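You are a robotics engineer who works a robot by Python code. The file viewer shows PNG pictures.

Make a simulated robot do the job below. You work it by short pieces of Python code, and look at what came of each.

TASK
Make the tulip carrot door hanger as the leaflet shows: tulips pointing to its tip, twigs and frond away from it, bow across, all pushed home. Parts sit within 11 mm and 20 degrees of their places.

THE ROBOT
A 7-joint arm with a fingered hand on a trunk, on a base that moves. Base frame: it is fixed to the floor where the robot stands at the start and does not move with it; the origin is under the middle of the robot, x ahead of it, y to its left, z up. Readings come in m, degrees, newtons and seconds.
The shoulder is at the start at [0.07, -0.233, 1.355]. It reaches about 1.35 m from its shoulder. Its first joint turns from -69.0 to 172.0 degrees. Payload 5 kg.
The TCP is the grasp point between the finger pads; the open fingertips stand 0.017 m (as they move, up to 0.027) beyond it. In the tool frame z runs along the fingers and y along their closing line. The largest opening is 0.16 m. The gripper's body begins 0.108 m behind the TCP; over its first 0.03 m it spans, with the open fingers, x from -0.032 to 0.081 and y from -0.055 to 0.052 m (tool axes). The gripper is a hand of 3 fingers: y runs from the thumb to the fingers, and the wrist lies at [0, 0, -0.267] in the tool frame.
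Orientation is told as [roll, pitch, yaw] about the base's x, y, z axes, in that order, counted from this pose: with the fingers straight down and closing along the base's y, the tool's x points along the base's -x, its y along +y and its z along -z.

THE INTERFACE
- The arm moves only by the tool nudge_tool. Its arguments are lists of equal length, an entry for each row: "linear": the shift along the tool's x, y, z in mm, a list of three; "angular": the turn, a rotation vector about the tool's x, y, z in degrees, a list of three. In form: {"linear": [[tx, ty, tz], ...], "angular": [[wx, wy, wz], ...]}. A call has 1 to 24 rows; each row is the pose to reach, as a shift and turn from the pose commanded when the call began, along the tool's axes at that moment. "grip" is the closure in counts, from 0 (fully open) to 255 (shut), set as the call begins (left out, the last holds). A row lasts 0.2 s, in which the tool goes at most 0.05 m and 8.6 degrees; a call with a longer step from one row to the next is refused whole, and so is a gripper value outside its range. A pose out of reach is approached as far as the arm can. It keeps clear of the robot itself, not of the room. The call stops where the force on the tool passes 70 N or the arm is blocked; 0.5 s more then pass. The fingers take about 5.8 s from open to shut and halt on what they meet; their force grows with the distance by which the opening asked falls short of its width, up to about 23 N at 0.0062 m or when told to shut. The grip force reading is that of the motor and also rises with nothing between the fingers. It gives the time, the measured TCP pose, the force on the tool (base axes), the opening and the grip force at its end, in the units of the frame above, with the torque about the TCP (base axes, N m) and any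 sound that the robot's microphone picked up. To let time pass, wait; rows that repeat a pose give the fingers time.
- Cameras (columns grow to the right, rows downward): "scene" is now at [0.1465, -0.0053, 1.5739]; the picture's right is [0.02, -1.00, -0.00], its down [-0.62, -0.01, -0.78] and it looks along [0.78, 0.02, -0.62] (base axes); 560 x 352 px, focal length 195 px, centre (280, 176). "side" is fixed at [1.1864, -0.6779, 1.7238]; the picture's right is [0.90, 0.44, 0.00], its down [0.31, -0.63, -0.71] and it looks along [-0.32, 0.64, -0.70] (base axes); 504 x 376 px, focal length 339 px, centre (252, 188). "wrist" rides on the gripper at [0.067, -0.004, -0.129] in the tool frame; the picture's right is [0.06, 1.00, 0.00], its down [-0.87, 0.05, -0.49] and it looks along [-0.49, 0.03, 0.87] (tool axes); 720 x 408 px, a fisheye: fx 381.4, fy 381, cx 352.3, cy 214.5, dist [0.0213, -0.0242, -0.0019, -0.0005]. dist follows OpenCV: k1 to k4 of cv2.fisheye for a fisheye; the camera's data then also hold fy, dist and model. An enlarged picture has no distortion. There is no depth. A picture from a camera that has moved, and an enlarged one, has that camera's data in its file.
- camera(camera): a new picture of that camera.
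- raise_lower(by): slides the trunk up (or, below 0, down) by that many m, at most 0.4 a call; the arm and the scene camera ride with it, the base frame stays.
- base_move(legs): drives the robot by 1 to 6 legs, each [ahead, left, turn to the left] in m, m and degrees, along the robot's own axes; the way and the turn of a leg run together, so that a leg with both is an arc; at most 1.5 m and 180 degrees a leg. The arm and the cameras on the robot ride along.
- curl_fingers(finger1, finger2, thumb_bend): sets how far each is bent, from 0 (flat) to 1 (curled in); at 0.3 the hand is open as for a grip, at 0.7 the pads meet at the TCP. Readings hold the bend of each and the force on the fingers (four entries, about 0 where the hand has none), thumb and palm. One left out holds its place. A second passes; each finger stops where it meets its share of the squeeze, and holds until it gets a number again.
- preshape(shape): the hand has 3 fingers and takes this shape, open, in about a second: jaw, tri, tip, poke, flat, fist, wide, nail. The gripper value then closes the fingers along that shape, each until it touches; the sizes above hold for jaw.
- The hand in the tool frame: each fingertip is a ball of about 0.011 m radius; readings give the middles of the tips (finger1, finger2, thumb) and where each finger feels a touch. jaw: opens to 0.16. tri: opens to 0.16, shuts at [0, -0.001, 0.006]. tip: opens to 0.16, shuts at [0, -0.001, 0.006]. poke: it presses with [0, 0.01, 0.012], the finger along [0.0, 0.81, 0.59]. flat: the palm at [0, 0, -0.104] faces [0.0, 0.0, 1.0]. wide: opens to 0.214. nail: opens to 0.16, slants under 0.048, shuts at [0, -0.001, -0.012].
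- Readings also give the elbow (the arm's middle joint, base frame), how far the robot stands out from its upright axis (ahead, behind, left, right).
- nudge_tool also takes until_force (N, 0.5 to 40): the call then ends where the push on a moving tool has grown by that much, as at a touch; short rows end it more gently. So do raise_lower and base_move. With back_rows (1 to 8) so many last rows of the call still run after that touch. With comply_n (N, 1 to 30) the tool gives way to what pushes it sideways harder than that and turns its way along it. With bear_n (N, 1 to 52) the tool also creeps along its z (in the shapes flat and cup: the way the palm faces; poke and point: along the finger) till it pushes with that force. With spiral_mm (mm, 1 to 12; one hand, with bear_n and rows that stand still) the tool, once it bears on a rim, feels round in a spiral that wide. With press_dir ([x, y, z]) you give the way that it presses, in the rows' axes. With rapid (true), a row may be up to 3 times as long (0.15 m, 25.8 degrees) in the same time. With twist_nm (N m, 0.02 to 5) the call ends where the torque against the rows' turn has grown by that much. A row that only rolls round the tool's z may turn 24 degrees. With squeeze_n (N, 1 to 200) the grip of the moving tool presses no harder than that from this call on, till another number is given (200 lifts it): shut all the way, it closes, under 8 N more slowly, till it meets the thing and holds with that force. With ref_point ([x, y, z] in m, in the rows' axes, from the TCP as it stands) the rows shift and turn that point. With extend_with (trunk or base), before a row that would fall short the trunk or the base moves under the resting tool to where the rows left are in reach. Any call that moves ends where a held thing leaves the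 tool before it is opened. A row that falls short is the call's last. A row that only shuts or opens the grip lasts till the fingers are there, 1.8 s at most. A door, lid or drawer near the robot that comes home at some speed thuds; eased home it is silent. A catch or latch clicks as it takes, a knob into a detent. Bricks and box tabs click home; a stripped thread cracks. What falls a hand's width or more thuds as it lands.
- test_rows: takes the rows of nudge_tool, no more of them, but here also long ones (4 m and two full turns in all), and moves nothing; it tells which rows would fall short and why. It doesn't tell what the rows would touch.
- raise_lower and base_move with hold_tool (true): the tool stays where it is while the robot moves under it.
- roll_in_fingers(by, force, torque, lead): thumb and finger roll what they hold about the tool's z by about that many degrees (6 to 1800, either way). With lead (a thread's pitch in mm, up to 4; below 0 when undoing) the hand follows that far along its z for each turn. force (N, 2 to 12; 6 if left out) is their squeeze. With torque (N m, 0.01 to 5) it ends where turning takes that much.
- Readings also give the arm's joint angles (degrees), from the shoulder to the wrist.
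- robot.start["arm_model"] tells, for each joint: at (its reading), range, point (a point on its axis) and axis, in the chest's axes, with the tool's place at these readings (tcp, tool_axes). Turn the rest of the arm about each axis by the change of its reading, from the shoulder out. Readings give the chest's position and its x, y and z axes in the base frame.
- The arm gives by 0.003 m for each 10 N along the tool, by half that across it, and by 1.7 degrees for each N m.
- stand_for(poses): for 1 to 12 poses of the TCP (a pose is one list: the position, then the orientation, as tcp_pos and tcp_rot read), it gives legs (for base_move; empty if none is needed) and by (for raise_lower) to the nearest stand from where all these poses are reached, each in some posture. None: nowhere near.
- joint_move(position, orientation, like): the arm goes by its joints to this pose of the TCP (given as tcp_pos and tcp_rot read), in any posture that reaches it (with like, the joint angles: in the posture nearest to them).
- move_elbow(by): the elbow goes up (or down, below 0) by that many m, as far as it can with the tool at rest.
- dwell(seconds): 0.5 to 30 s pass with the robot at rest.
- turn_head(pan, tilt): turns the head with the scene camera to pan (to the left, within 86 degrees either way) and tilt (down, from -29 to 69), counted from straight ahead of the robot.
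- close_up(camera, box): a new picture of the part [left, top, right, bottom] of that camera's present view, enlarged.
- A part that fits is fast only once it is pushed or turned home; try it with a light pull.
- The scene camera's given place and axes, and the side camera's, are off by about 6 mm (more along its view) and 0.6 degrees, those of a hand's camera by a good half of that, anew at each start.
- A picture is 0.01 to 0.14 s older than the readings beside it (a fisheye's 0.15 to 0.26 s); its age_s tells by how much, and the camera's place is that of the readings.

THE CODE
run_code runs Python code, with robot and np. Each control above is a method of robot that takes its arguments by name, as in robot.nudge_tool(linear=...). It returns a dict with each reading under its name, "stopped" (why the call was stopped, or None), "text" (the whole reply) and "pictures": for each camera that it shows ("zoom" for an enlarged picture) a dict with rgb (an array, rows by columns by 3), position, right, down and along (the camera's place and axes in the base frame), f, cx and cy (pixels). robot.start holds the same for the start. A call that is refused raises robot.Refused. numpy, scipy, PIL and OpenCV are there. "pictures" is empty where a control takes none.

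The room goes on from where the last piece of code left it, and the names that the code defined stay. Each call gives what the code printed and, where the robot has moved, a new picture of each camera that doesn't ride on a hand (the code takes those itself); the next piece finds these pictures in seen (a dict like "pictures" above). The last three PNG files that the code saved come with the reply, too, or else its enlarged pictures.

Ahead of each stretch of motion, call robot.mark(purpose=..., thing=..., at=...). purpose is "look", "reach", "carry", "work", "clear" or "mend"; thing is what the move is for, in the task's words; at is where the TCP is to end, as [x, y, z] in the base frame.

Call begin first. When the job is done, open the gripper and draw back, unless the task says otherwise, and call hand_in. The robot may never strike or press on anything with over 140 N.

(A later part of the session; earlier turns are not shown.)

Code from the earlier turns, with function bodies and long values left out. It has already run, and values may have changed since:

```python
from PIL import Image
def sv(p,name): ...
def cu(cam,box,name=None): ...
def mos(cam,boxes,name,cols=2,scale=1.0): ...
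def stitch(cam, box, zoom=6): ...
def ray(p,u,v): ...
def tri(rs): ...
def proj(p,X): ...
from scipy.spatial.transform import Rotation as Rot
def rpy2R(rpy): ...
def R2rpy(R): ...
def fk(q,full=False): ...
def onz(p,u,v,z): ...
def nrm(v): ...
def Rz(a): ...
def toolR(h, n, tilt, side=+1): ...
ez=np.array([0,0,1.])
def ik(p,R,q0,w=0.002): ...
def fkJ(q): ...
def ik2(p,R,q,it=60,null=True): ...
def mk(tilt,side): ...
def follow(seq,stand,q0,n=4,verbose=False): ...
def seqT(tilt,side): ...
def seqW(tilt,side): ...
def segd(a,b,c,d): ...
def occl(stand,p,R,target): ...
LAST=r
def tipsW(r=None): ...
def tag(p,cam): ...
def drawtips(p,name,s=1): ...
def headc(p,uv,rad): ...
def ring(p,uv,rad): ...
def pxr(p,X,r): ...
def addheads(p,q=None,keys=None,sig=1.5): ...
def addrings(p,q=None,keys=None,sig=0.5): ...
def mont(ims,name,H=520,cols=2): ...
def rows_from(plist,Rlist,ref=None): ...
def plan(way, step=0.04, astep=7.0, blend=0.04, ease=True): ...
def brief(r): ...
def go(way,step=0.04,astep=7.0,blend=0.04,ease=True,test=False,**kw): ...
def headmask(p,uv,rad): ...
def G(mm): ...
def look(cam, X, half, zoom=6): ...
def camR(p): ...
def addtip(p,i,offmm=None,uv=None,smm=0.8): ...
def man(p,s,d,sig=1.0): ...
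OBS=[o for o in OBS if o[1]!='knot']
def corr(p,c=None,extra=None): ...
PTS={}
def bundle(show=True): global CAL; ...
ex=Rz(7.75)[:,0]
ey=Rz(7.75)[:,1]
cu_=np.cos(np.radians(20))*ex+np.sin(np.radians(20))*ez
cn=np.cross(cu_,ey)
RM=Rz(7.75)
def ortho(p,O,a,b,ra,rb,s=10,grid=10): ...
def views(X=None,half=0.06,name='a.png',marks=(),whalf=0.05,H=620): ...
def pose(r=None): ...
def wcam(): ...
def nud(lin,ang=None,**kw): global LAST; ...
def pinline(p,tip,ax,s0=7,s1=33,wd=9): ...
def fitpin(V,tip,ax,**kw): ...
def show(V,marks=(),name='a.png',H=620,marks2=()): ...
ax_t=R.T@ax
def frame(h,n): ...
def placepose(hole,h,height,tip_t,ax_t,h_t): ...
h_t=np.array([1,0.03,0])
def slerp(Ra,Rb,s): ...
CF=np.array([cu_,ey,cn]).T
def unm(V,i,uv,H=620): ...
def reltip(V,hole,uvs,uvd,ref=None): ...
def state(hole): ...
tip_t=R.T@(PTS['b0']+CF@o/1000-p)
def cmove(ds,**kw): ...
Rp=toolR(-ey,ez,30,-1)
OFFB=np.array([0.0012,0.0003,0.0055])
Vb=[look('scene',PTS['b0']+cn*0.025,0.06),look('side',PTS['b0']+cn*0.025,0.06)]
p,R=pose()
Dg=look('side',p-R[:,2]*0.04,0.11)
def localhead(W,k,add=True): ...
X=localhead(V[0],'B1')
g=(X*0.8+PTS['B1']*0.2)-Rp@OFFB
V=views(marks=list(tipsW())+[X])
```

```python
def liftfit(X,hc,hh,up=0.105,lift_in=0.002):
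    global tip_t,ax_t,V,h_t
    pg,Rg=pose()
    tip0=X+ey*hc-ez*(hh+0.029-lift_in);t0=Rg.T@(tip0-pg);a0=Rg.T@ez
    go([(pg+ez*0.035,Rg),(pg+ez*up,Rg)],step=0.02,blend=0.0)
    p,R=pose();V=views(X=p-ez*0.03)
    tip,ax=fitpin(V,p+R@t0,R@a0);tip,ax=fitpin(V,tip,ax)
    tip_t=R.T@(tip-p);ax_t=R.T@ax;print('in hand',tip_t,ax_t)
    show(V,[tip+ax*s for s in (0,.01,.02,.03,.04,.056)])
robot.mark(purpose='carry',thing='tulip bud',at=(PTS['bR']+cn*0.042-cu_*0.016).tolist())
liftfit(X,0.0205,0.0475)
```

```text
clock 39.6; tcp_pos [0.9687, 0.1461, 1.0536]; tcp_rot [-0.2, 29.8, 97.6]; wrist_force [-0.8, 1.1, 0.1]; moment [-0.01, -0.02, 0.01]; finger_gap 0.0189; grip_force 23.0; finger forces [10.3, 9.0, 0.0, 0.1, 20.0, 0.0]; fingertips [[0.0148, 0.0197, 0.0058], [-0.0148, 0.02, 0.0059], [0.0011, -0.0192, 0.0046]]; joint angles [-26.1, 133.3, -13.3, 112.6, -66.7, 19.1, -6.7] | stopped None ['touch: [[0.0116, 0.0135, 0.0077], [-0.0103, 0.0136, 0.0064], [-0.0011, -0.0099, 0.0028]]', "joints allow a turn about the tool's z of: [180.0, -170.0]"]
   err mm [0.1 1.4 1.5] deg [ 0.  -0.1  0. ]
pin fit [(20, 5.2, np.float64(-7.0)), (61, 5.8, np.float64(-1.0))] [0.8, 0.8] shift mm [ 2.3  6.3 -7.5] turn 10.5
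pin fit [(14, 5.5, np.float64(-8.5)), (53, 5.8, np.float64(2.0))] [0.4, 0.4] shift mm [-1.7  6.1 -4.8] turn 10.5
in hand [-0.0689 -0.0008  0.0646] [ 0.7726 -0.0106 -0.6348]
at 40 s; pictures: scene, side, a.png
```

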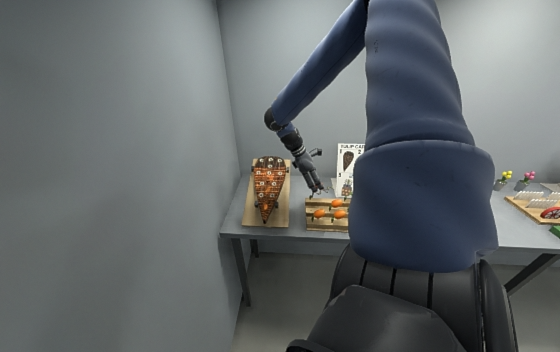

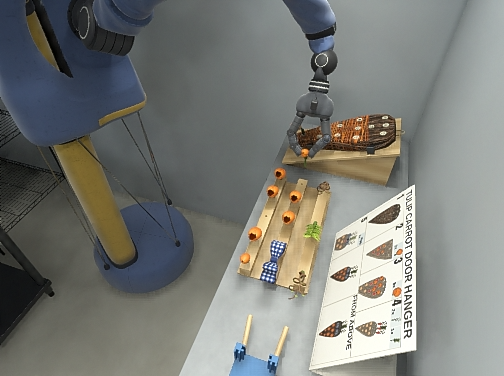

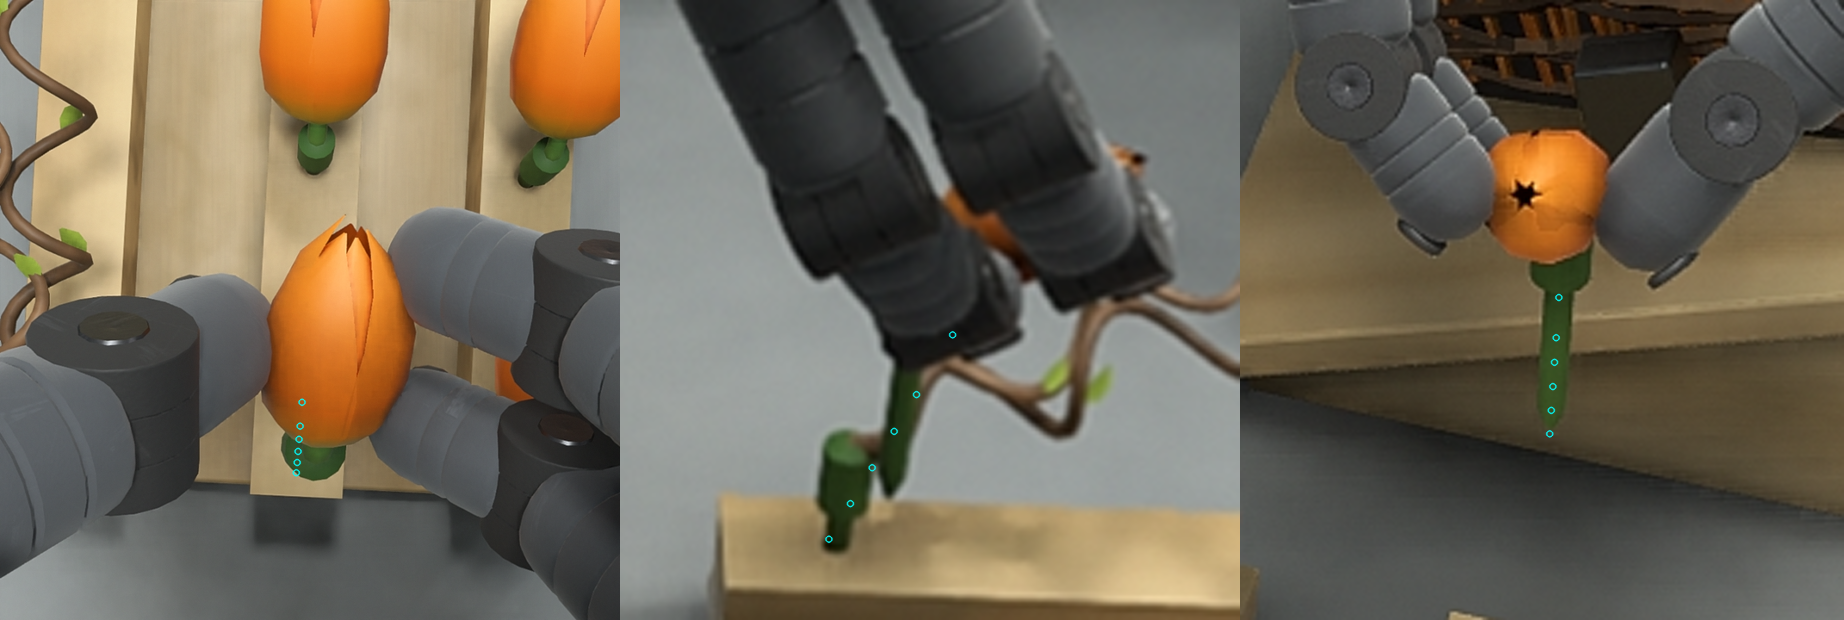

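```python
def manpin(V,s_tip,s_up,d_tip,d_up):
    global tip_t,ax_t
    rs=[[ray(corr(V[i]),*unm(V,i,uv)) for uv in pr] for i,pr in ((1,(s_tip,s_up)),(2,(d_tip,d_up)))]
    ns=[nrm(np.cross(a[1],b[1])) for a,b in rs];d=nrm(np.cross(*ns));d*=np.sign(d[2])
    x,e=tri([r_[0] for r_ in rs]);x=np.linalg.solve(np.array(ns+[d]),[ns[0]@rs[0][0][0],ns[1]@rs[1][0][0],d@x])
    p,R=pose();tip_t=R.T@(x-p);ax_t=R.T@d;print('in hand',tip_t,ax_t,e)
def headdir(V,uv_collar,uv_tip,htip=0.087):
    global h_t
    p,R=pose();tip=p+R@tip_t;ax=R@ax_t;q=corr(V[0]);P_=[]
    for uv,hh in ((uv_collar,0.056),(uv_tip,htip)):
        o,d=ray(q,*unm(V,0,uv));P_.append(o+d*((tip+ax*hh-o)@ax)/(d@ax)-tip-ax*hh)
    h_t=R.T@nrm(P_[1]-P_[0]);print('collar off',(R.T@P_[0]*1000).round(1),'h_t',h_t,np.linalg.norm(P_[1]-P_[0]))
manpin(V,(888,497),(906,380),(1550,433),(1558,300));headdir(V,(313,451),(352,235))
def hover(hole,name='a.png'):
    global V
    p,R=pose();tip=p+R@tip_t;ax=R@ax_t
    V=views(X=PTS[hole]+cn*0.03,marks=[tip+ax*s for s in (0,.02,.04,.056)]+[PTS[hole]],name=name);state(hole)
if np.degrees(np.arccos(ax_t@[.5,0,-.866]))<6:
    pq,Rq=placepose('bR',-cu_,0.010,tip_t,ax_t,h_t);p,R=pose()
    go([([0.94,0.23,1.10],slerp(R,Rq,0.5)),(pq+cn*0.04,Rq),(pq,Rq)],blend=0.03)
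    hover('bR')
```

```text
in hand [-0.0543 -0.0024  0.0616] [ 0.516   0.056  -0.8547] [0.1, 0.1]
collar off [-1.5  0.3 -0.9] h_t [0.8541 0.0427 0.5184] 0.036582686856578166
clock 43.3; tcp_pos [0.9105, 0.3449, 1.0511]; tcp_rot [1.9, 11.4, 11.9]; wrist_force [0.5, 0.3, -0.2]; moment [0.02, 0.01, -0.01]; finger_gap 0.0188; grip_force 23.1; finger forces [10.3, 8.9, 0.1, 0.0, 20.2, 0.0]; fingertips [[0.0148, 0.0197, 0.0058], [-0.0148, 0.02, 0.0059], [-0.0001, -0.0179, 0.0038]]; joint angles [-24.2, 118.0, 6.0, 107.8, -62.4, 29.1, 81.3] | stopped None ['touch: [[0.0109, 0.0147, 0.0071], [-0.0098, 0.0138, 0.0059], [-0.0006, -0.01, 0.0031]]', "joints allow a turn about the tool's z of: [90.0, -270.0]"]
   err mm [-1.1 -1.5 -0.8] deg [-0.4  0.2  0.3]
   tip rel [-1.8 -1.5  9.6] F(u,l,n) [ 0.4  0.2 -0.4] M [ 0.02  0.01 -0.02]
at 43 s; pictures: scene, side, a.png
```

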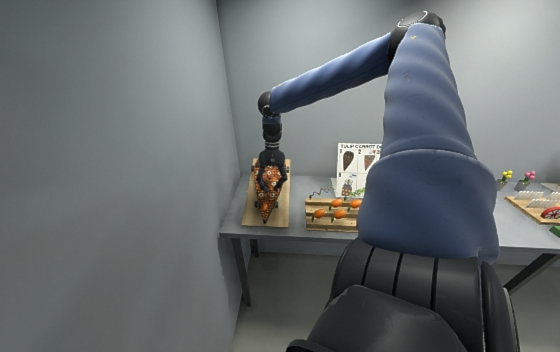

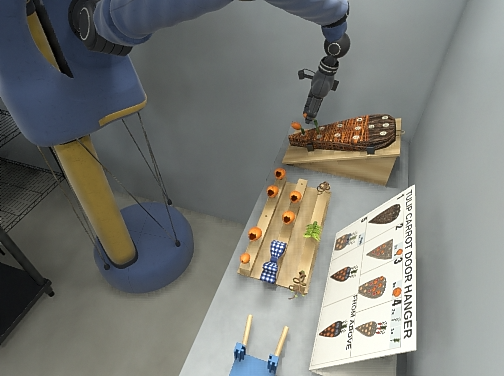

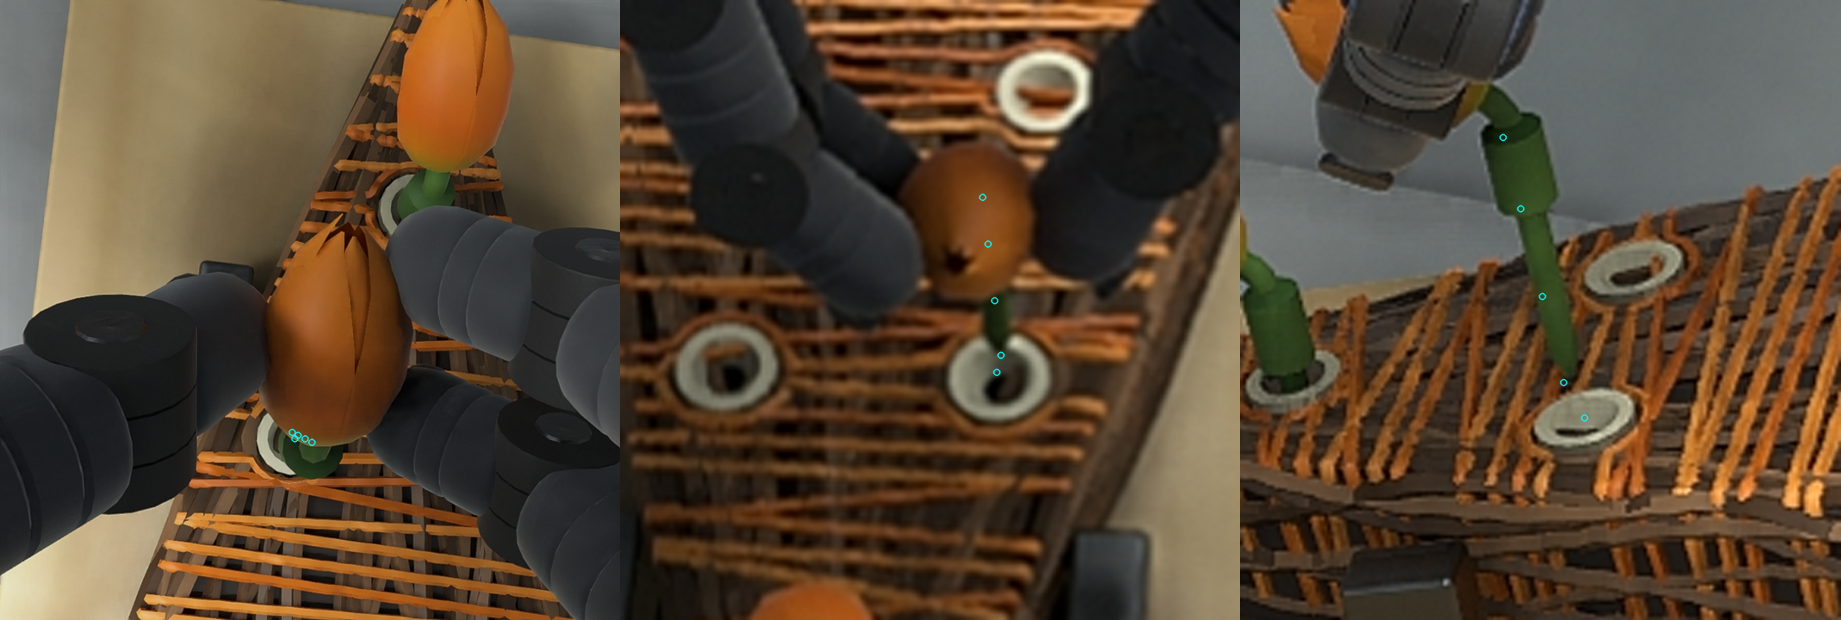

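```python
def insert(hole,o,thing,uf=8,depth=42):
    global tip_t
    p,R=pose();tip_t=R.T@(PTS[hole]+CF@o/1000-p)
    robot.mark(purpose='work',thing=thing,at=(p-cn*(o[2]+38)/1000).tolist())
    ds=list(np.arange(11,o[2]+32,5));ds+=list(np.arange(ds[-1]+3,o[2]+depth+1,2.5))
    r=cmove([[-o[0]*.6,-o[1]*.6,-2.5],[-o[0],-o[1],-6]]+[[-o[0],-o[1],-d] for d in ds],until_force=uf)
    s=state(hole);return ('snap' in r['text']),s
def pull(hole,want=3.0):
    F=CF.T@np.array(LAST['wrist_force']);d=float(np.clip((F[2]+want)/2.2,1.2,4.5))
    s0=state(hole);cmove([[0,0,d/2],[0,0,d],[0,0,d],[0,0,d]]);s1=state(hole)
    return (CF.T@np.array(LAST.get('mean force',LAST['wrist_force'])))[2],s1[2]-s0[2]
o=reltip(V,'bR',(1000,352),(1573,381),ref='bL')
assert np.abs(o[:2]).max()<3
sn,s=insert('bR',o,'tulip bud')
if sn: print(pull('bR'))
hover('bR')
```

```text
scene bias px [0.43 1.22]
tip rel [ 0.  -0.9  9.3] [0.1, 0.1]
clock 46.6; tcp_pos [0.9265, 0.3477, 1.0059]; tcp_rot [1.9, 11.3, 12.0]; wrist_force [0.4, -1.1, 2.1]; moment [0.02, 0.0, 0.01]; finger_gap 0.018; grip_force 22.9; finger forces [10.2, 9.5, 0.0, 0.0, 21.3, 0.0]; fingertips [[0.0148, 0.0197, 0.0058], [-0.0148, 0.02, 0.0059], [-0.0001, -0.0179, 0.0038]]; joint angles [-30.1, 117.5, 6.9, 105.1, -59.0, 27.4, 80.2] | stopped stopped in row 13: the force on the tool changed by as much as was asked; the commanded pose now lies on the row's line, as far along as the tool got ['touch: [[0.0107, 0.0145, 0.007], [-0.01, 0.0141, 0.0065], [-0.0008, -0.0098, 0.003]]', "joints allow a turn about the tool's z of: [90.0, -270.0]", 'heard: snap', "stopped in row 13: the force on the tool changed by as much as was asked; the commanded pose now lies on the row's line, as far along as the tool got"]
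   tip rel [  0.3  -0.3 -38.7] F(u,l,n) [ 1.  -1.1  1.9] M [ 0.02 -0.    0.  ]
   tip rel [  0.3  -0.3 -38.7] F(u,l,n) [ 1.  -1.1  1.9] M [ 0.02 -0.    0.  ]
clock 47.4; tcp_pos [0.9264, 0.3479, 1.0062]; tcp_rot [1.8, 11.3, 11.9]; wrist_force [2.6, -3.0, -2.0]; moment [0.0, -0.03, 0.03]; finger_gap 0.0176; grip_force 23.4; finger forces [8.7, 9.6, 0.0, 0.1, 21.3, 0.0]; fingertips [[0.0148, 0.0197, 0.0058], [-0.0148, 0.02, 0.0059], [-0.0003, -0.0189, 0.0049]]; joint angles [-30.0, 117.6, 7.0, 105.3, -59.1, 27.3, 80.4] | stopped None ['mean force: [1.88, -3.15, -1.55]', 'touch: [[0.0104, 0.0135, 0.0071], [-0.0101, 0.0135, 0.0055], [-0.0003, -0.0101, 0.0025]]', "joints allow a turn about the tool's z of: [90.0, -270.0]"]
   tip rel [  0.4  -0.2 -38.4] F(u,l,n) [ 0.8 -3.4 -1.9] M [ 0.01 -0.03  0.03]
(np.float64(-1.9483647594763933), np.float64(0.31254317560538425))
   tip rel [  0.4  -0.2 -38.4] F(u,l,n) [ 0.8 -3.4 -1.9] M [ 0.01 -0.03  0.03]
at 47 s; pictures: scene, side, a.png
```

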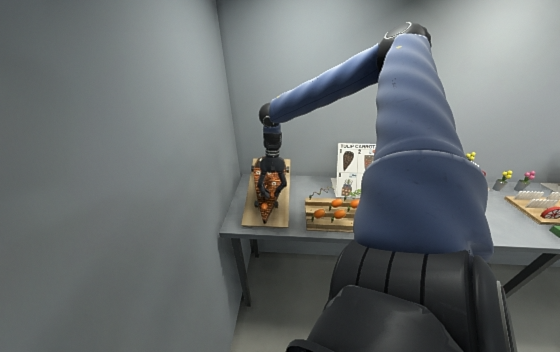

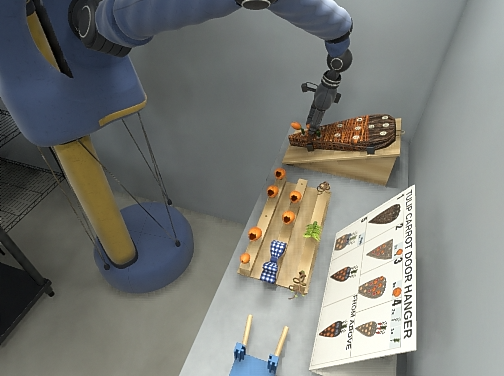

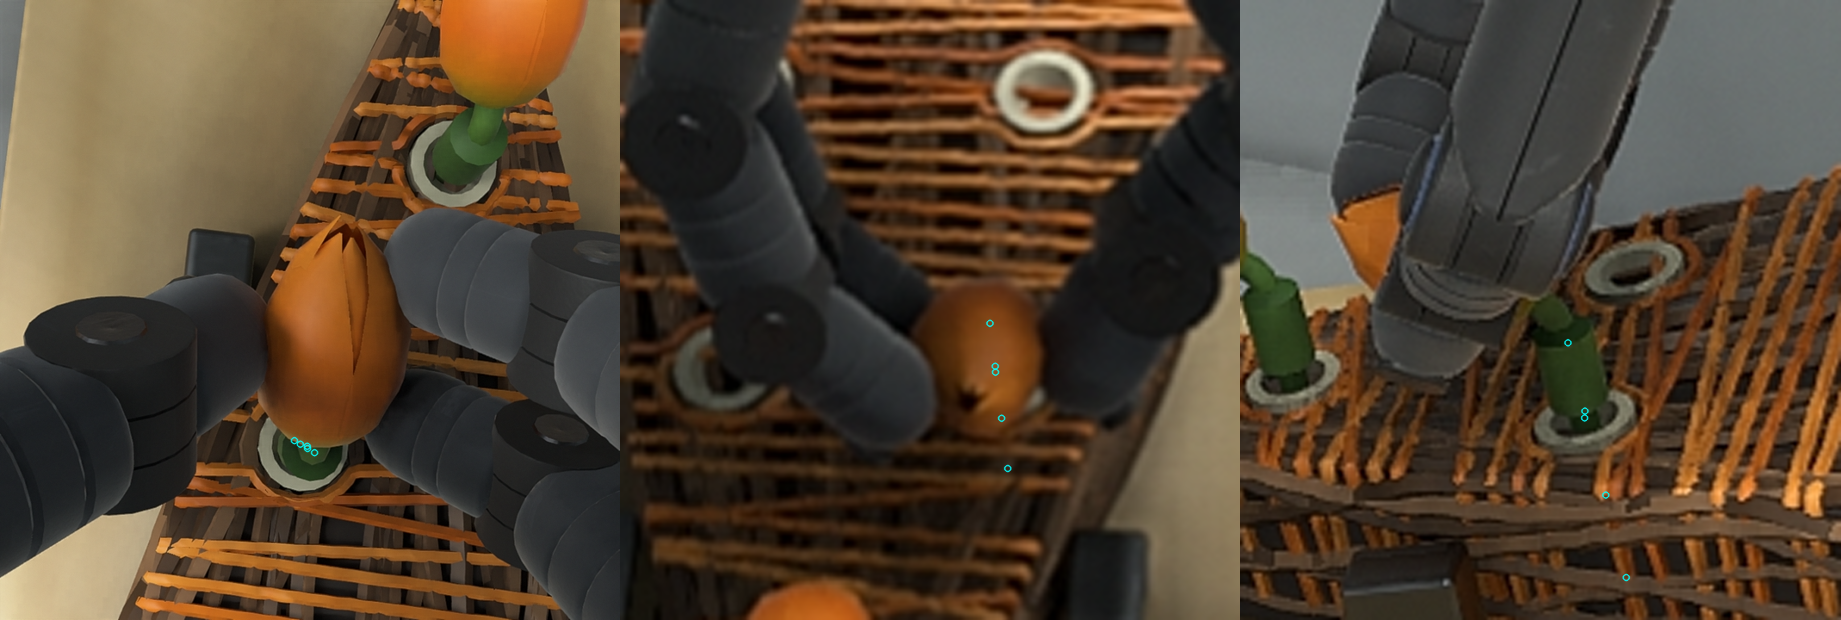

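```python
def lean(R,a): return R@Rot.from_euler('x',a,degrees=True).as_matrix()
p,R=pose()
robot.mark(purpose='clear',thing='tulip bud',at=(p-R[:,2]*0.05).tolist())
cmove([[0,0,-0.8]]*2,grip=G(34))
p,R=pose()
Rp=lean(toolR(-ey,ez,30,-1),8)
g=PTS['B3']-Rp@OFFB
robot.mark(purpose='reach',thing='tulip bud',at=g.tolist())
way=[(p-R[:,2]*0.055,R),([0.92,0.0,1.06],slerp(R,Rp,0.85)),(g-Rp[:,2]*0.09,Rp),(g-Rp[:,2]*0.04,Rp)]
go(way,test=True)
go(way,blend=0.03)
V=views(X=PTS['B3']+ez*0.02,half=0.09,marks=list(tipsW())+[PTS['B3']],whalf=0.07)
WB3=tag(cu('wrist',[100,0,508,408]),'wrist');sv(WB3,'b.png')
X=localhead(V[0],'B3')
```

```text
clock 49.2; tcp_pos [0.9254, 0.3495, 1.007]; tcp_rot [1.9, 11.3, 12.0]; wrist_force [0.0, 0.2, 0.3]; moment [-0.01, 0.01, -0.02]; finger_gap 0.0347; grip_force 0.1; finger forces [0.1, 0.0, 0.1, 0.0, 0.1, 0.1]; fingertips [[0.0144, 0.0273, 0.0066], [-0.0147, 0.0269, 0.0057], [0.0002, -0.0287, 0.0046]]; joint angles [-30.1, 117.6, 7.0, 105.2, -59.0, 27.4, 80.4] | stopped None ["joints allow a turn about the tool's z of: [90.0, -270.0]"]
20 every row is in reach
fingertips at the last pose, as now bent (base frame): [[0.908, -0.225, 0.98], [0.905, -0.199, 0.965], [0.96, -0.2, 0.98]]
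clock 53.7; tcp_pos [0.933, -0.2022, 0.9813]; tcp_rot [-7.9, 29.8, 97.3]; wrist_force [-0.2, 0.7, -0.3]; moment [-0.02, 0.01, 0.0]; finger_gap 0.0348; grip_force 0.0; finger forces [0.0, 0.0, 0.0, 0.0, 0.1, 0.1]; fingertips [[0.0144, 0.0275, 0.0064], [-0.0147, 0.0269, 0.0057], [0.0002, -0.0287, 0.0046]]; joint angles [5.6, 129.8, -68.9, 124.5, -45.8, -11.5, -24.4] | stopped None ["joints allow a turn about the tool's z of: [200.0, -150.0]"]
   err mm [-1.   0.9  0.3] deg [ 0.2  0.1 -0.5]
local-global mm [-0.1  0.2  0. ]
at 54 s; pictures: scene, side, a.png, b.png
```

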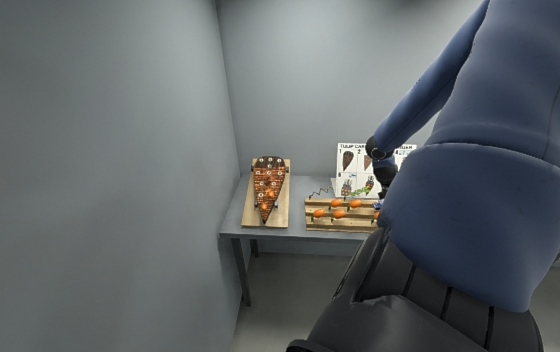

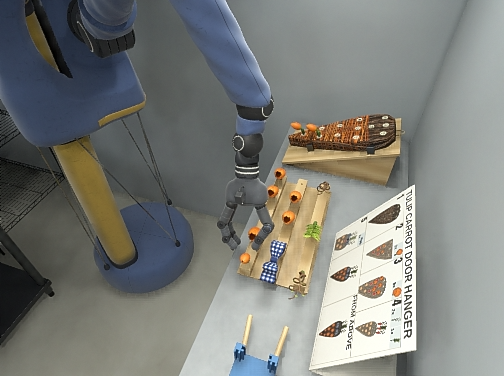

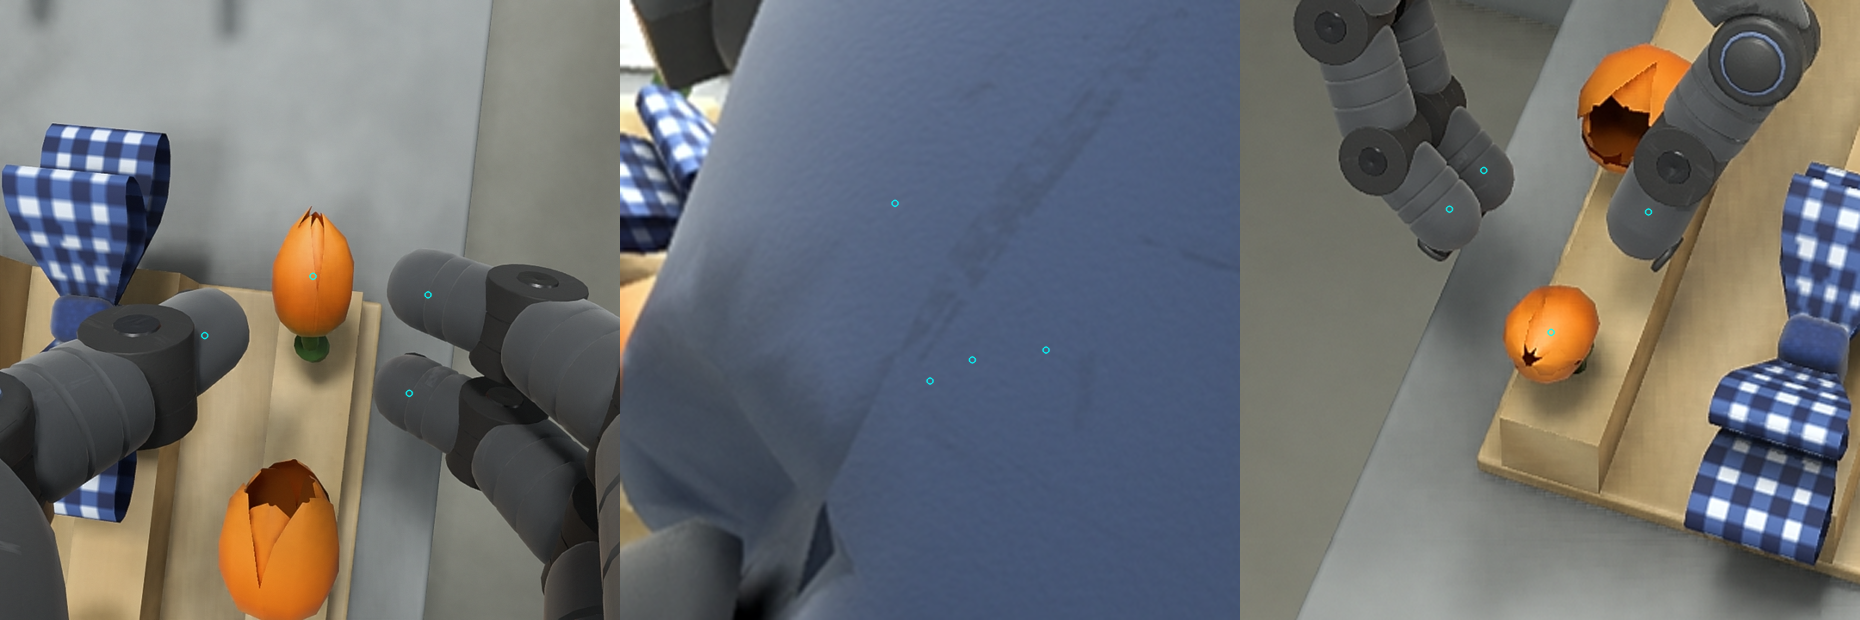

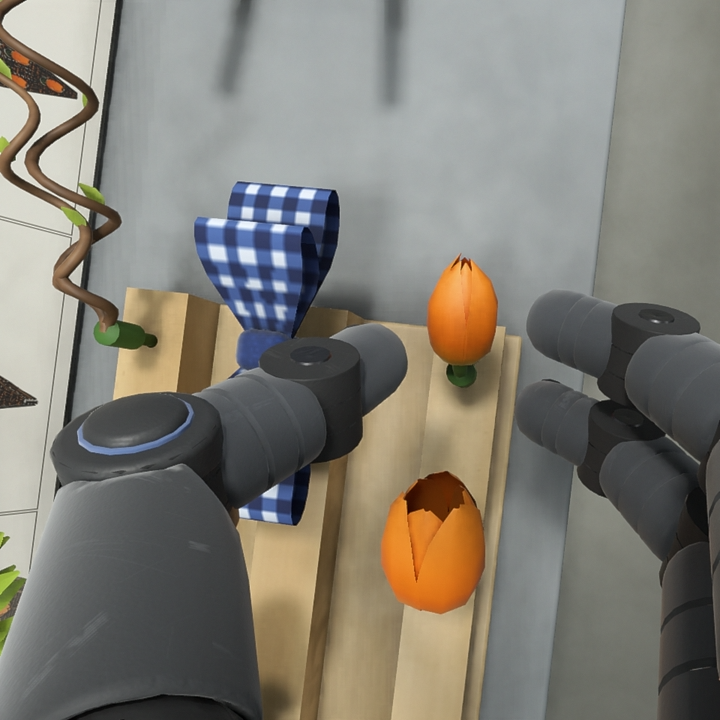

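```python
g=X-Rp@np.array([0.001,0.0006,0.0048])
go([(g,Rp)],step=0.02)
nud([[0,0,0]],grip=255)
robot.mark(purpose='carry',thing='tulip bud',at=(PTS['bL']+cn*0.042-cu_*0.016).tolist())
def lift1(X,hc,hh,up=0.105,lift_in=0.001):
    global tip_t,ax_t,V
    pg,Rg=pose()
    tip0=X+ey*hc-ez*(hh+0.029-lift_in);t0=Rg.T@(tip0-pg);a0=Rg.T@ez
    go([(pg+ez*0.035,Rg),(pg+ez*up,Rg)],step=0.02,blend=0.0)
    p,R=pose();V=views(X=p-ez*0.03);tip=p+R@t0;ax=R@a0
    o,a,b,inf=pinline(V[2],tip,ax);n=nrm(np.cross(a-o,b-o));print(inf)
    tip=tip-ex*((tip-o)@n)/(ex@n);ax=nrm(ax-ex*(ax@n)/(ex@n))
    tip_t=R.T@(tip-p);ax_t=R.T@ax;print('in hand',tip_t,ax_t,'nominal',t0,a0)
    show(V,[tip+ax*s for s in (0,.01,.02,.03,.04,.056)])
assert 0.014<LAST['finger_gap']<0.024
lift1(X,0.0205,0.0475)
```

```text
clock 54.9; tcp_pos [0.9415, -0.2234, 0.9451]; tcp_rot [-8.1, 30.2, 97.7]; wrist_force [-0.5, 0.2, -0.4]; moment [0.0, -0.05, -0.02]; finger_gap 0.0348; grip_force 0.1; finger forces [0.1, 0.1, 0.1, 0.0, 0.1, 0.1]; fingertips [[0.0144, 0.0275, 0.0064], [-0.0147, 0.0269, 0.0057], [0.0002, -0.0287, 0.0046]]; joint angles [5.1, 126.2, -71.5, 121.6, -43.7, -14.3, -25.9] | stopped None ["joints allow a turn about the tool's z of: [200.0, -150.0]"]
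   err mm [-0.5 -0.1 -1.2] deg [-0.2 -0.1 -0. ]
clock 56.3; tcp_pos [0.9413, -0.2232, 0.9452]; tcp_rot [-8.0, 30.2, 97.7]; wrist_force [0.0, 1.1, 0.2]; moment [0.01, 0.05, 0.0]; finger_gap 0.0192; grip_force 16.5; finger forces [6.0, 7.3, 0.0, 0.0, 14.7, 0.0]; fingertips [[0.0156, 0.0199, 0.006], [-0.0146, 0.0202, 0.0057], [0.0001, -0.0203, 0.0044]]; joint angles [5.1, 126.2, -71.6, 121.7, -43.6, -14.3, -25.9] | stopped None ['mean force: [0.33, 0.24, 0.15]', 'touch: [[0.01, 0.0128, 0.0034], [-0.0095, 0.0138, 0.0044], [-0.0002, -0.0115, 0.0022]]', "joints allow a turn about the tool's z of: [200.0, -150.0]"]
clock 58.1; tcp_pos [0.9428, -0.2234, 1.0523]; tcp_rot [-8.0, 30.3, 97.7]; wrist_force [0.6, 0.2, 0.2]; moment [0.04, 0.01, 0.03]; finger_gap 0.0173; grip_force 15.9; finger forces [7.0, 7.6, 0.1, 0.0, 14.5, 0.0]; fingertips [[0.0156, 0.0199, 0.006], [-0.0146, 0.0202, 0.0057], [-0.0003, -0.0187, 0.0049]]; joint angles [7.5, 137.2, -70.4, 124.6, -44.4, -6.2, -29.2] | stopped None ['touch: [[0.0105, 0.0144, 0.0036], [-0.0102, 0.0142, 0.006], [-0.0007, -0.0102, 0.002]]', "joints allow a turn about the tool's z of: [200.0, -150.0]"]
   err mm [ 0.8 -0.9  2. ] deg [-0. -0.  0.]
(62, 5.5, np.float64(-3.5))
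in hand [-0.0541  0.0078  0.0583] [ 0.5029 -0.0766 -0.861 ] nominal [-0.0541  0.0074  0.0584] [ 0.5033 -0.1209 -0.8556]
at 58 s; pictures: scene, side, a.png
```

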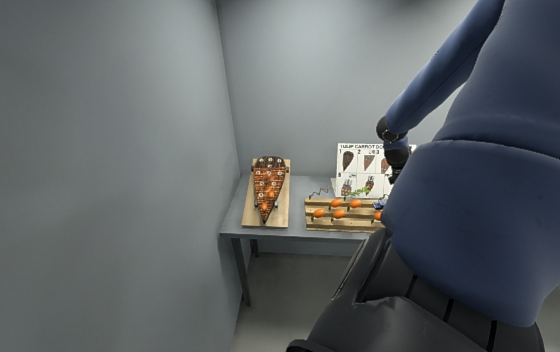

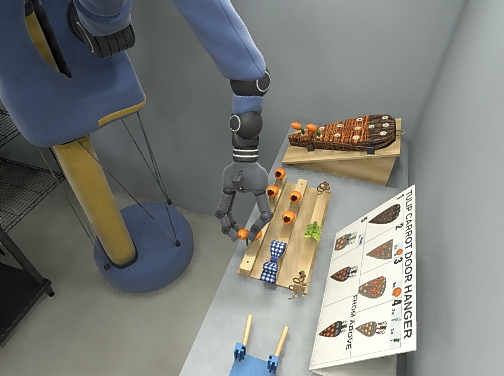

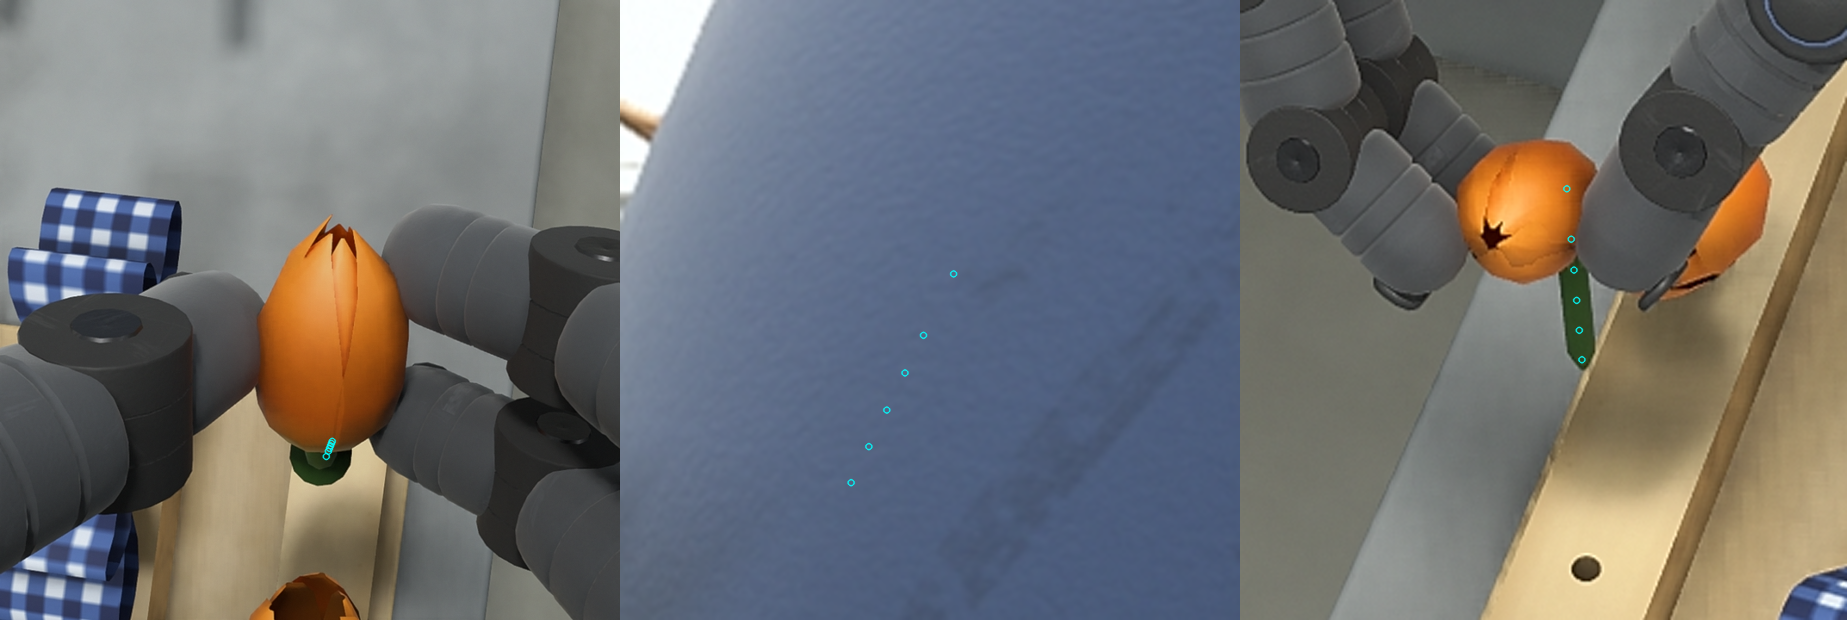

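```python
tip_t=tip_t-ax_t*0.003
headdir(V,(320,457),(337,233))
pq,Rq=placepose('bL',-cu_,0.010,tip_t,ax_t,h_t);p,R=pose()
way=[([0.93,-0.14,1.085],slerp(R,Rq,0.15)),(pq+cn*0.075-ey*0.12,slerp(R,Rq,0.9)),(pq+cn*0.07,Rq),(pq,Rq)]
go(way,test=True)
go(way,blend=0.025)
hover('bL')
```

```text
collar off [-0.4 -1.2 -0.2] h_t [0.8644 0.0448 0.5009] 0.03817207166468638
20 every row is in reach
fingertips at the last pose, as now bent (base frame): [[0.878, 0.416, 1.046], [0.907, 0.42, 1.041], [0.899, 0.38, 1.047]]
clock 62.6; tcp_pos [0.8962, 0.3997, 1.052]; tcp_rot [-5.1, 10.4, 8.2]; wrist_force [0.7, 0.2, 0.0]; moment [-0.03, -0.01, 0.0]; finger_gap 0.018; grip_force 15.7; finger forces [7.8, 9.0, 0.1, 0.0, 16.6, 0.0]; fingertips [[0.0156, 0.0199, 0.006], [-0.0146, 0.0202, 0.0057], [0.0005, -0.019, 0.0044]]; joint angles [-34.7, 128.0, 11.7, 105.1, -59.4, 32.2, 90.3] | stopped None ['touch: [[0.0104, 0.0128, 0.0037], [-0.0101, 0.0143, 0.006], [0.0004, -0.01, 0.0014]]', "joints allow a turn about the tool's z of: [80.0, -270.0]"]
   err mm [-4.8 -0.   1. ] deg [-0.   0.1  0.4]
   tip rel [-4.3  0.9 12.5] F(u,l,n) [ 0.7  0.1 -0.2] M [-0.03 -0.01  0.01]
at 63 s; pictures: scene, side, a.png
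```

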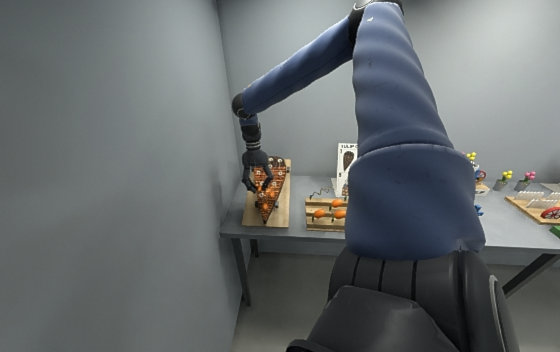

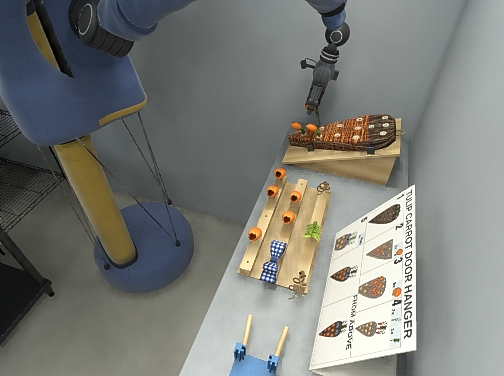

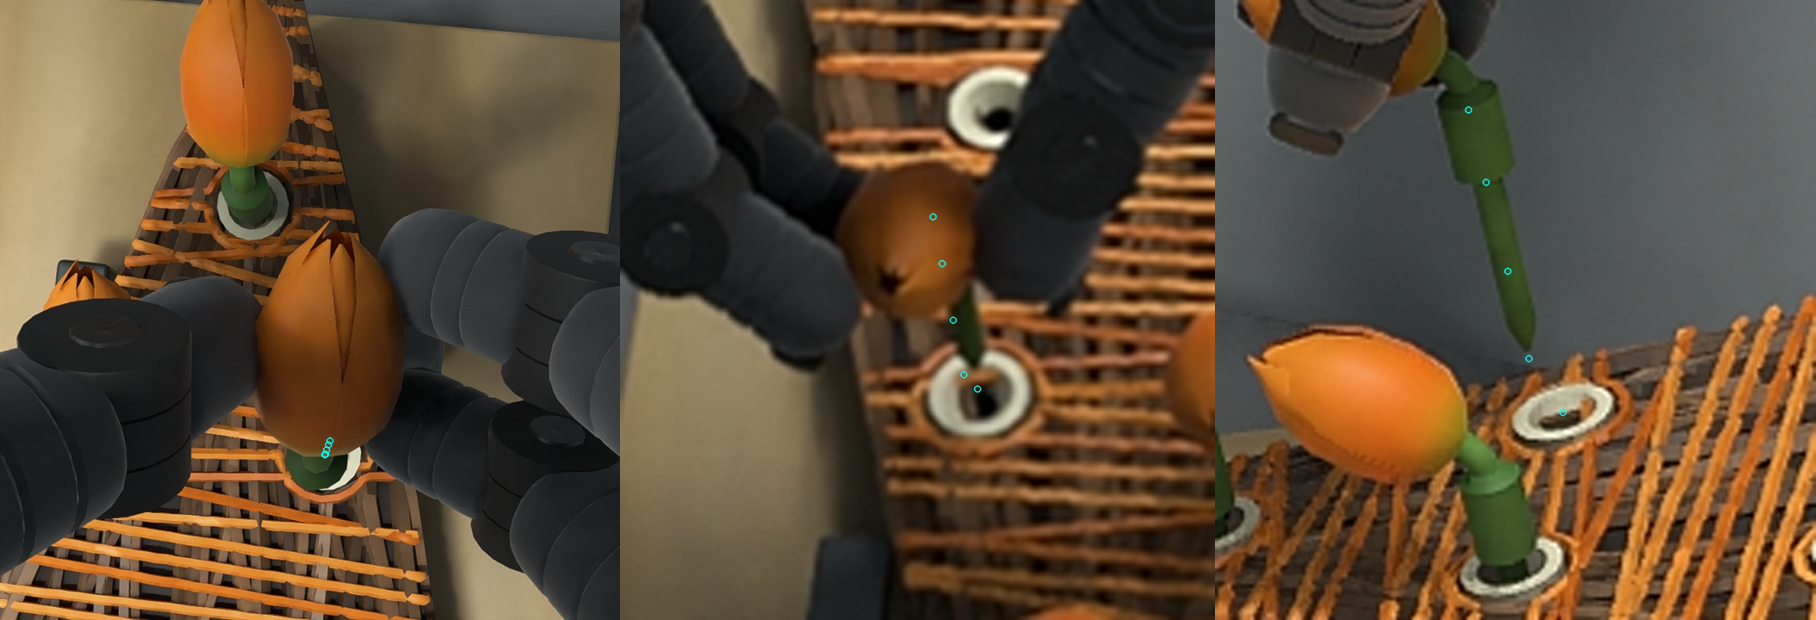

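```python
SB=np.array([0.43,1.1])
def reltip(V,hole,uvs,uvd,ref=None):
    rs=[]
    for i,uv in ((1,uvs),(2,uvd)):
        q=corr(V[i]);b=np.zeros(2)
        if i==1:
            b=SB
            if ref:
                X=PTS[ref];c,_=ring(V[i],proj(q,X),pxr(q,X,0.014));b=c-proj(q,X);print('scene bias px',b.round(2))
        rs.append(ray(q,*(unm(V,i,uv)-b)))
    x,e=tri(rs);o=CF.T@(x-PTS[hole])*1000;print('tip rel',o.round(1),e);return o
o=reltip(V,'bL',(975,370),(1529,353))
assert np.abs(o[:2]).max()<6
sn,s=insert('bL',o,'tulip bud')
if sn: print(pull('bL'))
hover('bL')
```

```text
tip rel [-3.5 -1.  14.7] [0.2, 0.2]
clock 66.0; tcp_pos [0.9182, 0.4029, 1.0031]; tcp_rot [-5.1, 10.4, 8.2]; wrist_force [-2.6, -0.8, 1.8]; moment [0.0, 0.01, 0.01]; finger_gap 0.0188; grip_force 22.8; finger forces [10.4, 11.1, 0.1, 0.0, 20.7, 0.0]; fingertips [[0.0151, 0.0193, 0.005], [-0.0149, 0.0188, 0.0064], [0.0005, -0.019, 0.0044]]; joint angles [-40.5, 127.7, 12.1, 101.7, -56.3, 30.6, 89.0] | stopped stopped in row 14: the force on the tool changed by as much as was asked; the commanded pose now lies on the row's line, as far along as the tool got ['touch: [[0.0114, 0.0132, 0.0023], [-0.0092, 0.0129, 0.0053], [-0.0001, -0.0107, 0.0027]]', "joints allow a turn about the tool's z of: [90.0, -270.0]", 'heard: snap', "stopped in row 14: the force on the tool changed by as much as was asked; the commanded pose now lies on the row's line, as far along as the tool got"]
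   tip rel [  0.3  -0.7 -38.4] F(u,l,n) [-1.9 -0.4  2.6] M [0.   0.01 0.01]
   tip rel [  0.3  -0.7 -38.4] F(u,l,n) [-1.9 -0.4  2.6] M [0.   0.01 0.01]
clock 67.2; tcp_pos [0.918, 0.4028, 1.0035]; tcp_rot [-5.0, 10.4, 8.2]; wrist_force [1.6, -0.3, -3.4]; moment [-0.03, 0.02, -0.01]; finger_gap 0.0186; grip_force 23.4; finger forces [9.1, 11.6, 0.0, 0.1, 19.1, 0.1]; fingertips [[0.0151, 0.0193, 0.005], [-0.0149, 0.0188, 0.0064], [0.0005, -0.019, 0.0044]]; joint angles [-40.3, 127.6, 12.1, 102.0, -56.3, 30.5, 89.2] | stopped None ['mean force: [0.74, -0.15, -2.83]', 'touch: [[0.0093, 0.0132, 0.0029], [-0.0102, 0.0133, 0.0049], [0.0001, -0.0106, 0.0019]]', "joints allow a turn about the tool's z of: [90.0, -270.0]"]
   tip rel [  0.3  -0.7 -38. ] F(u,l,n) [-0.3 -0.2 -2.9] M [-0.03  0.02 -0.  ]
(np.float64(-2.9031949678673237), np.float64(0.40748730246951936))
   tip rel [  0.3  -0.7 -38. ] F(u,l,n) [-0.3 -0.2 -2.9] M [-0.03  0.02 -0.  ]
at 67 s; pictures: scene, side, a.png
```

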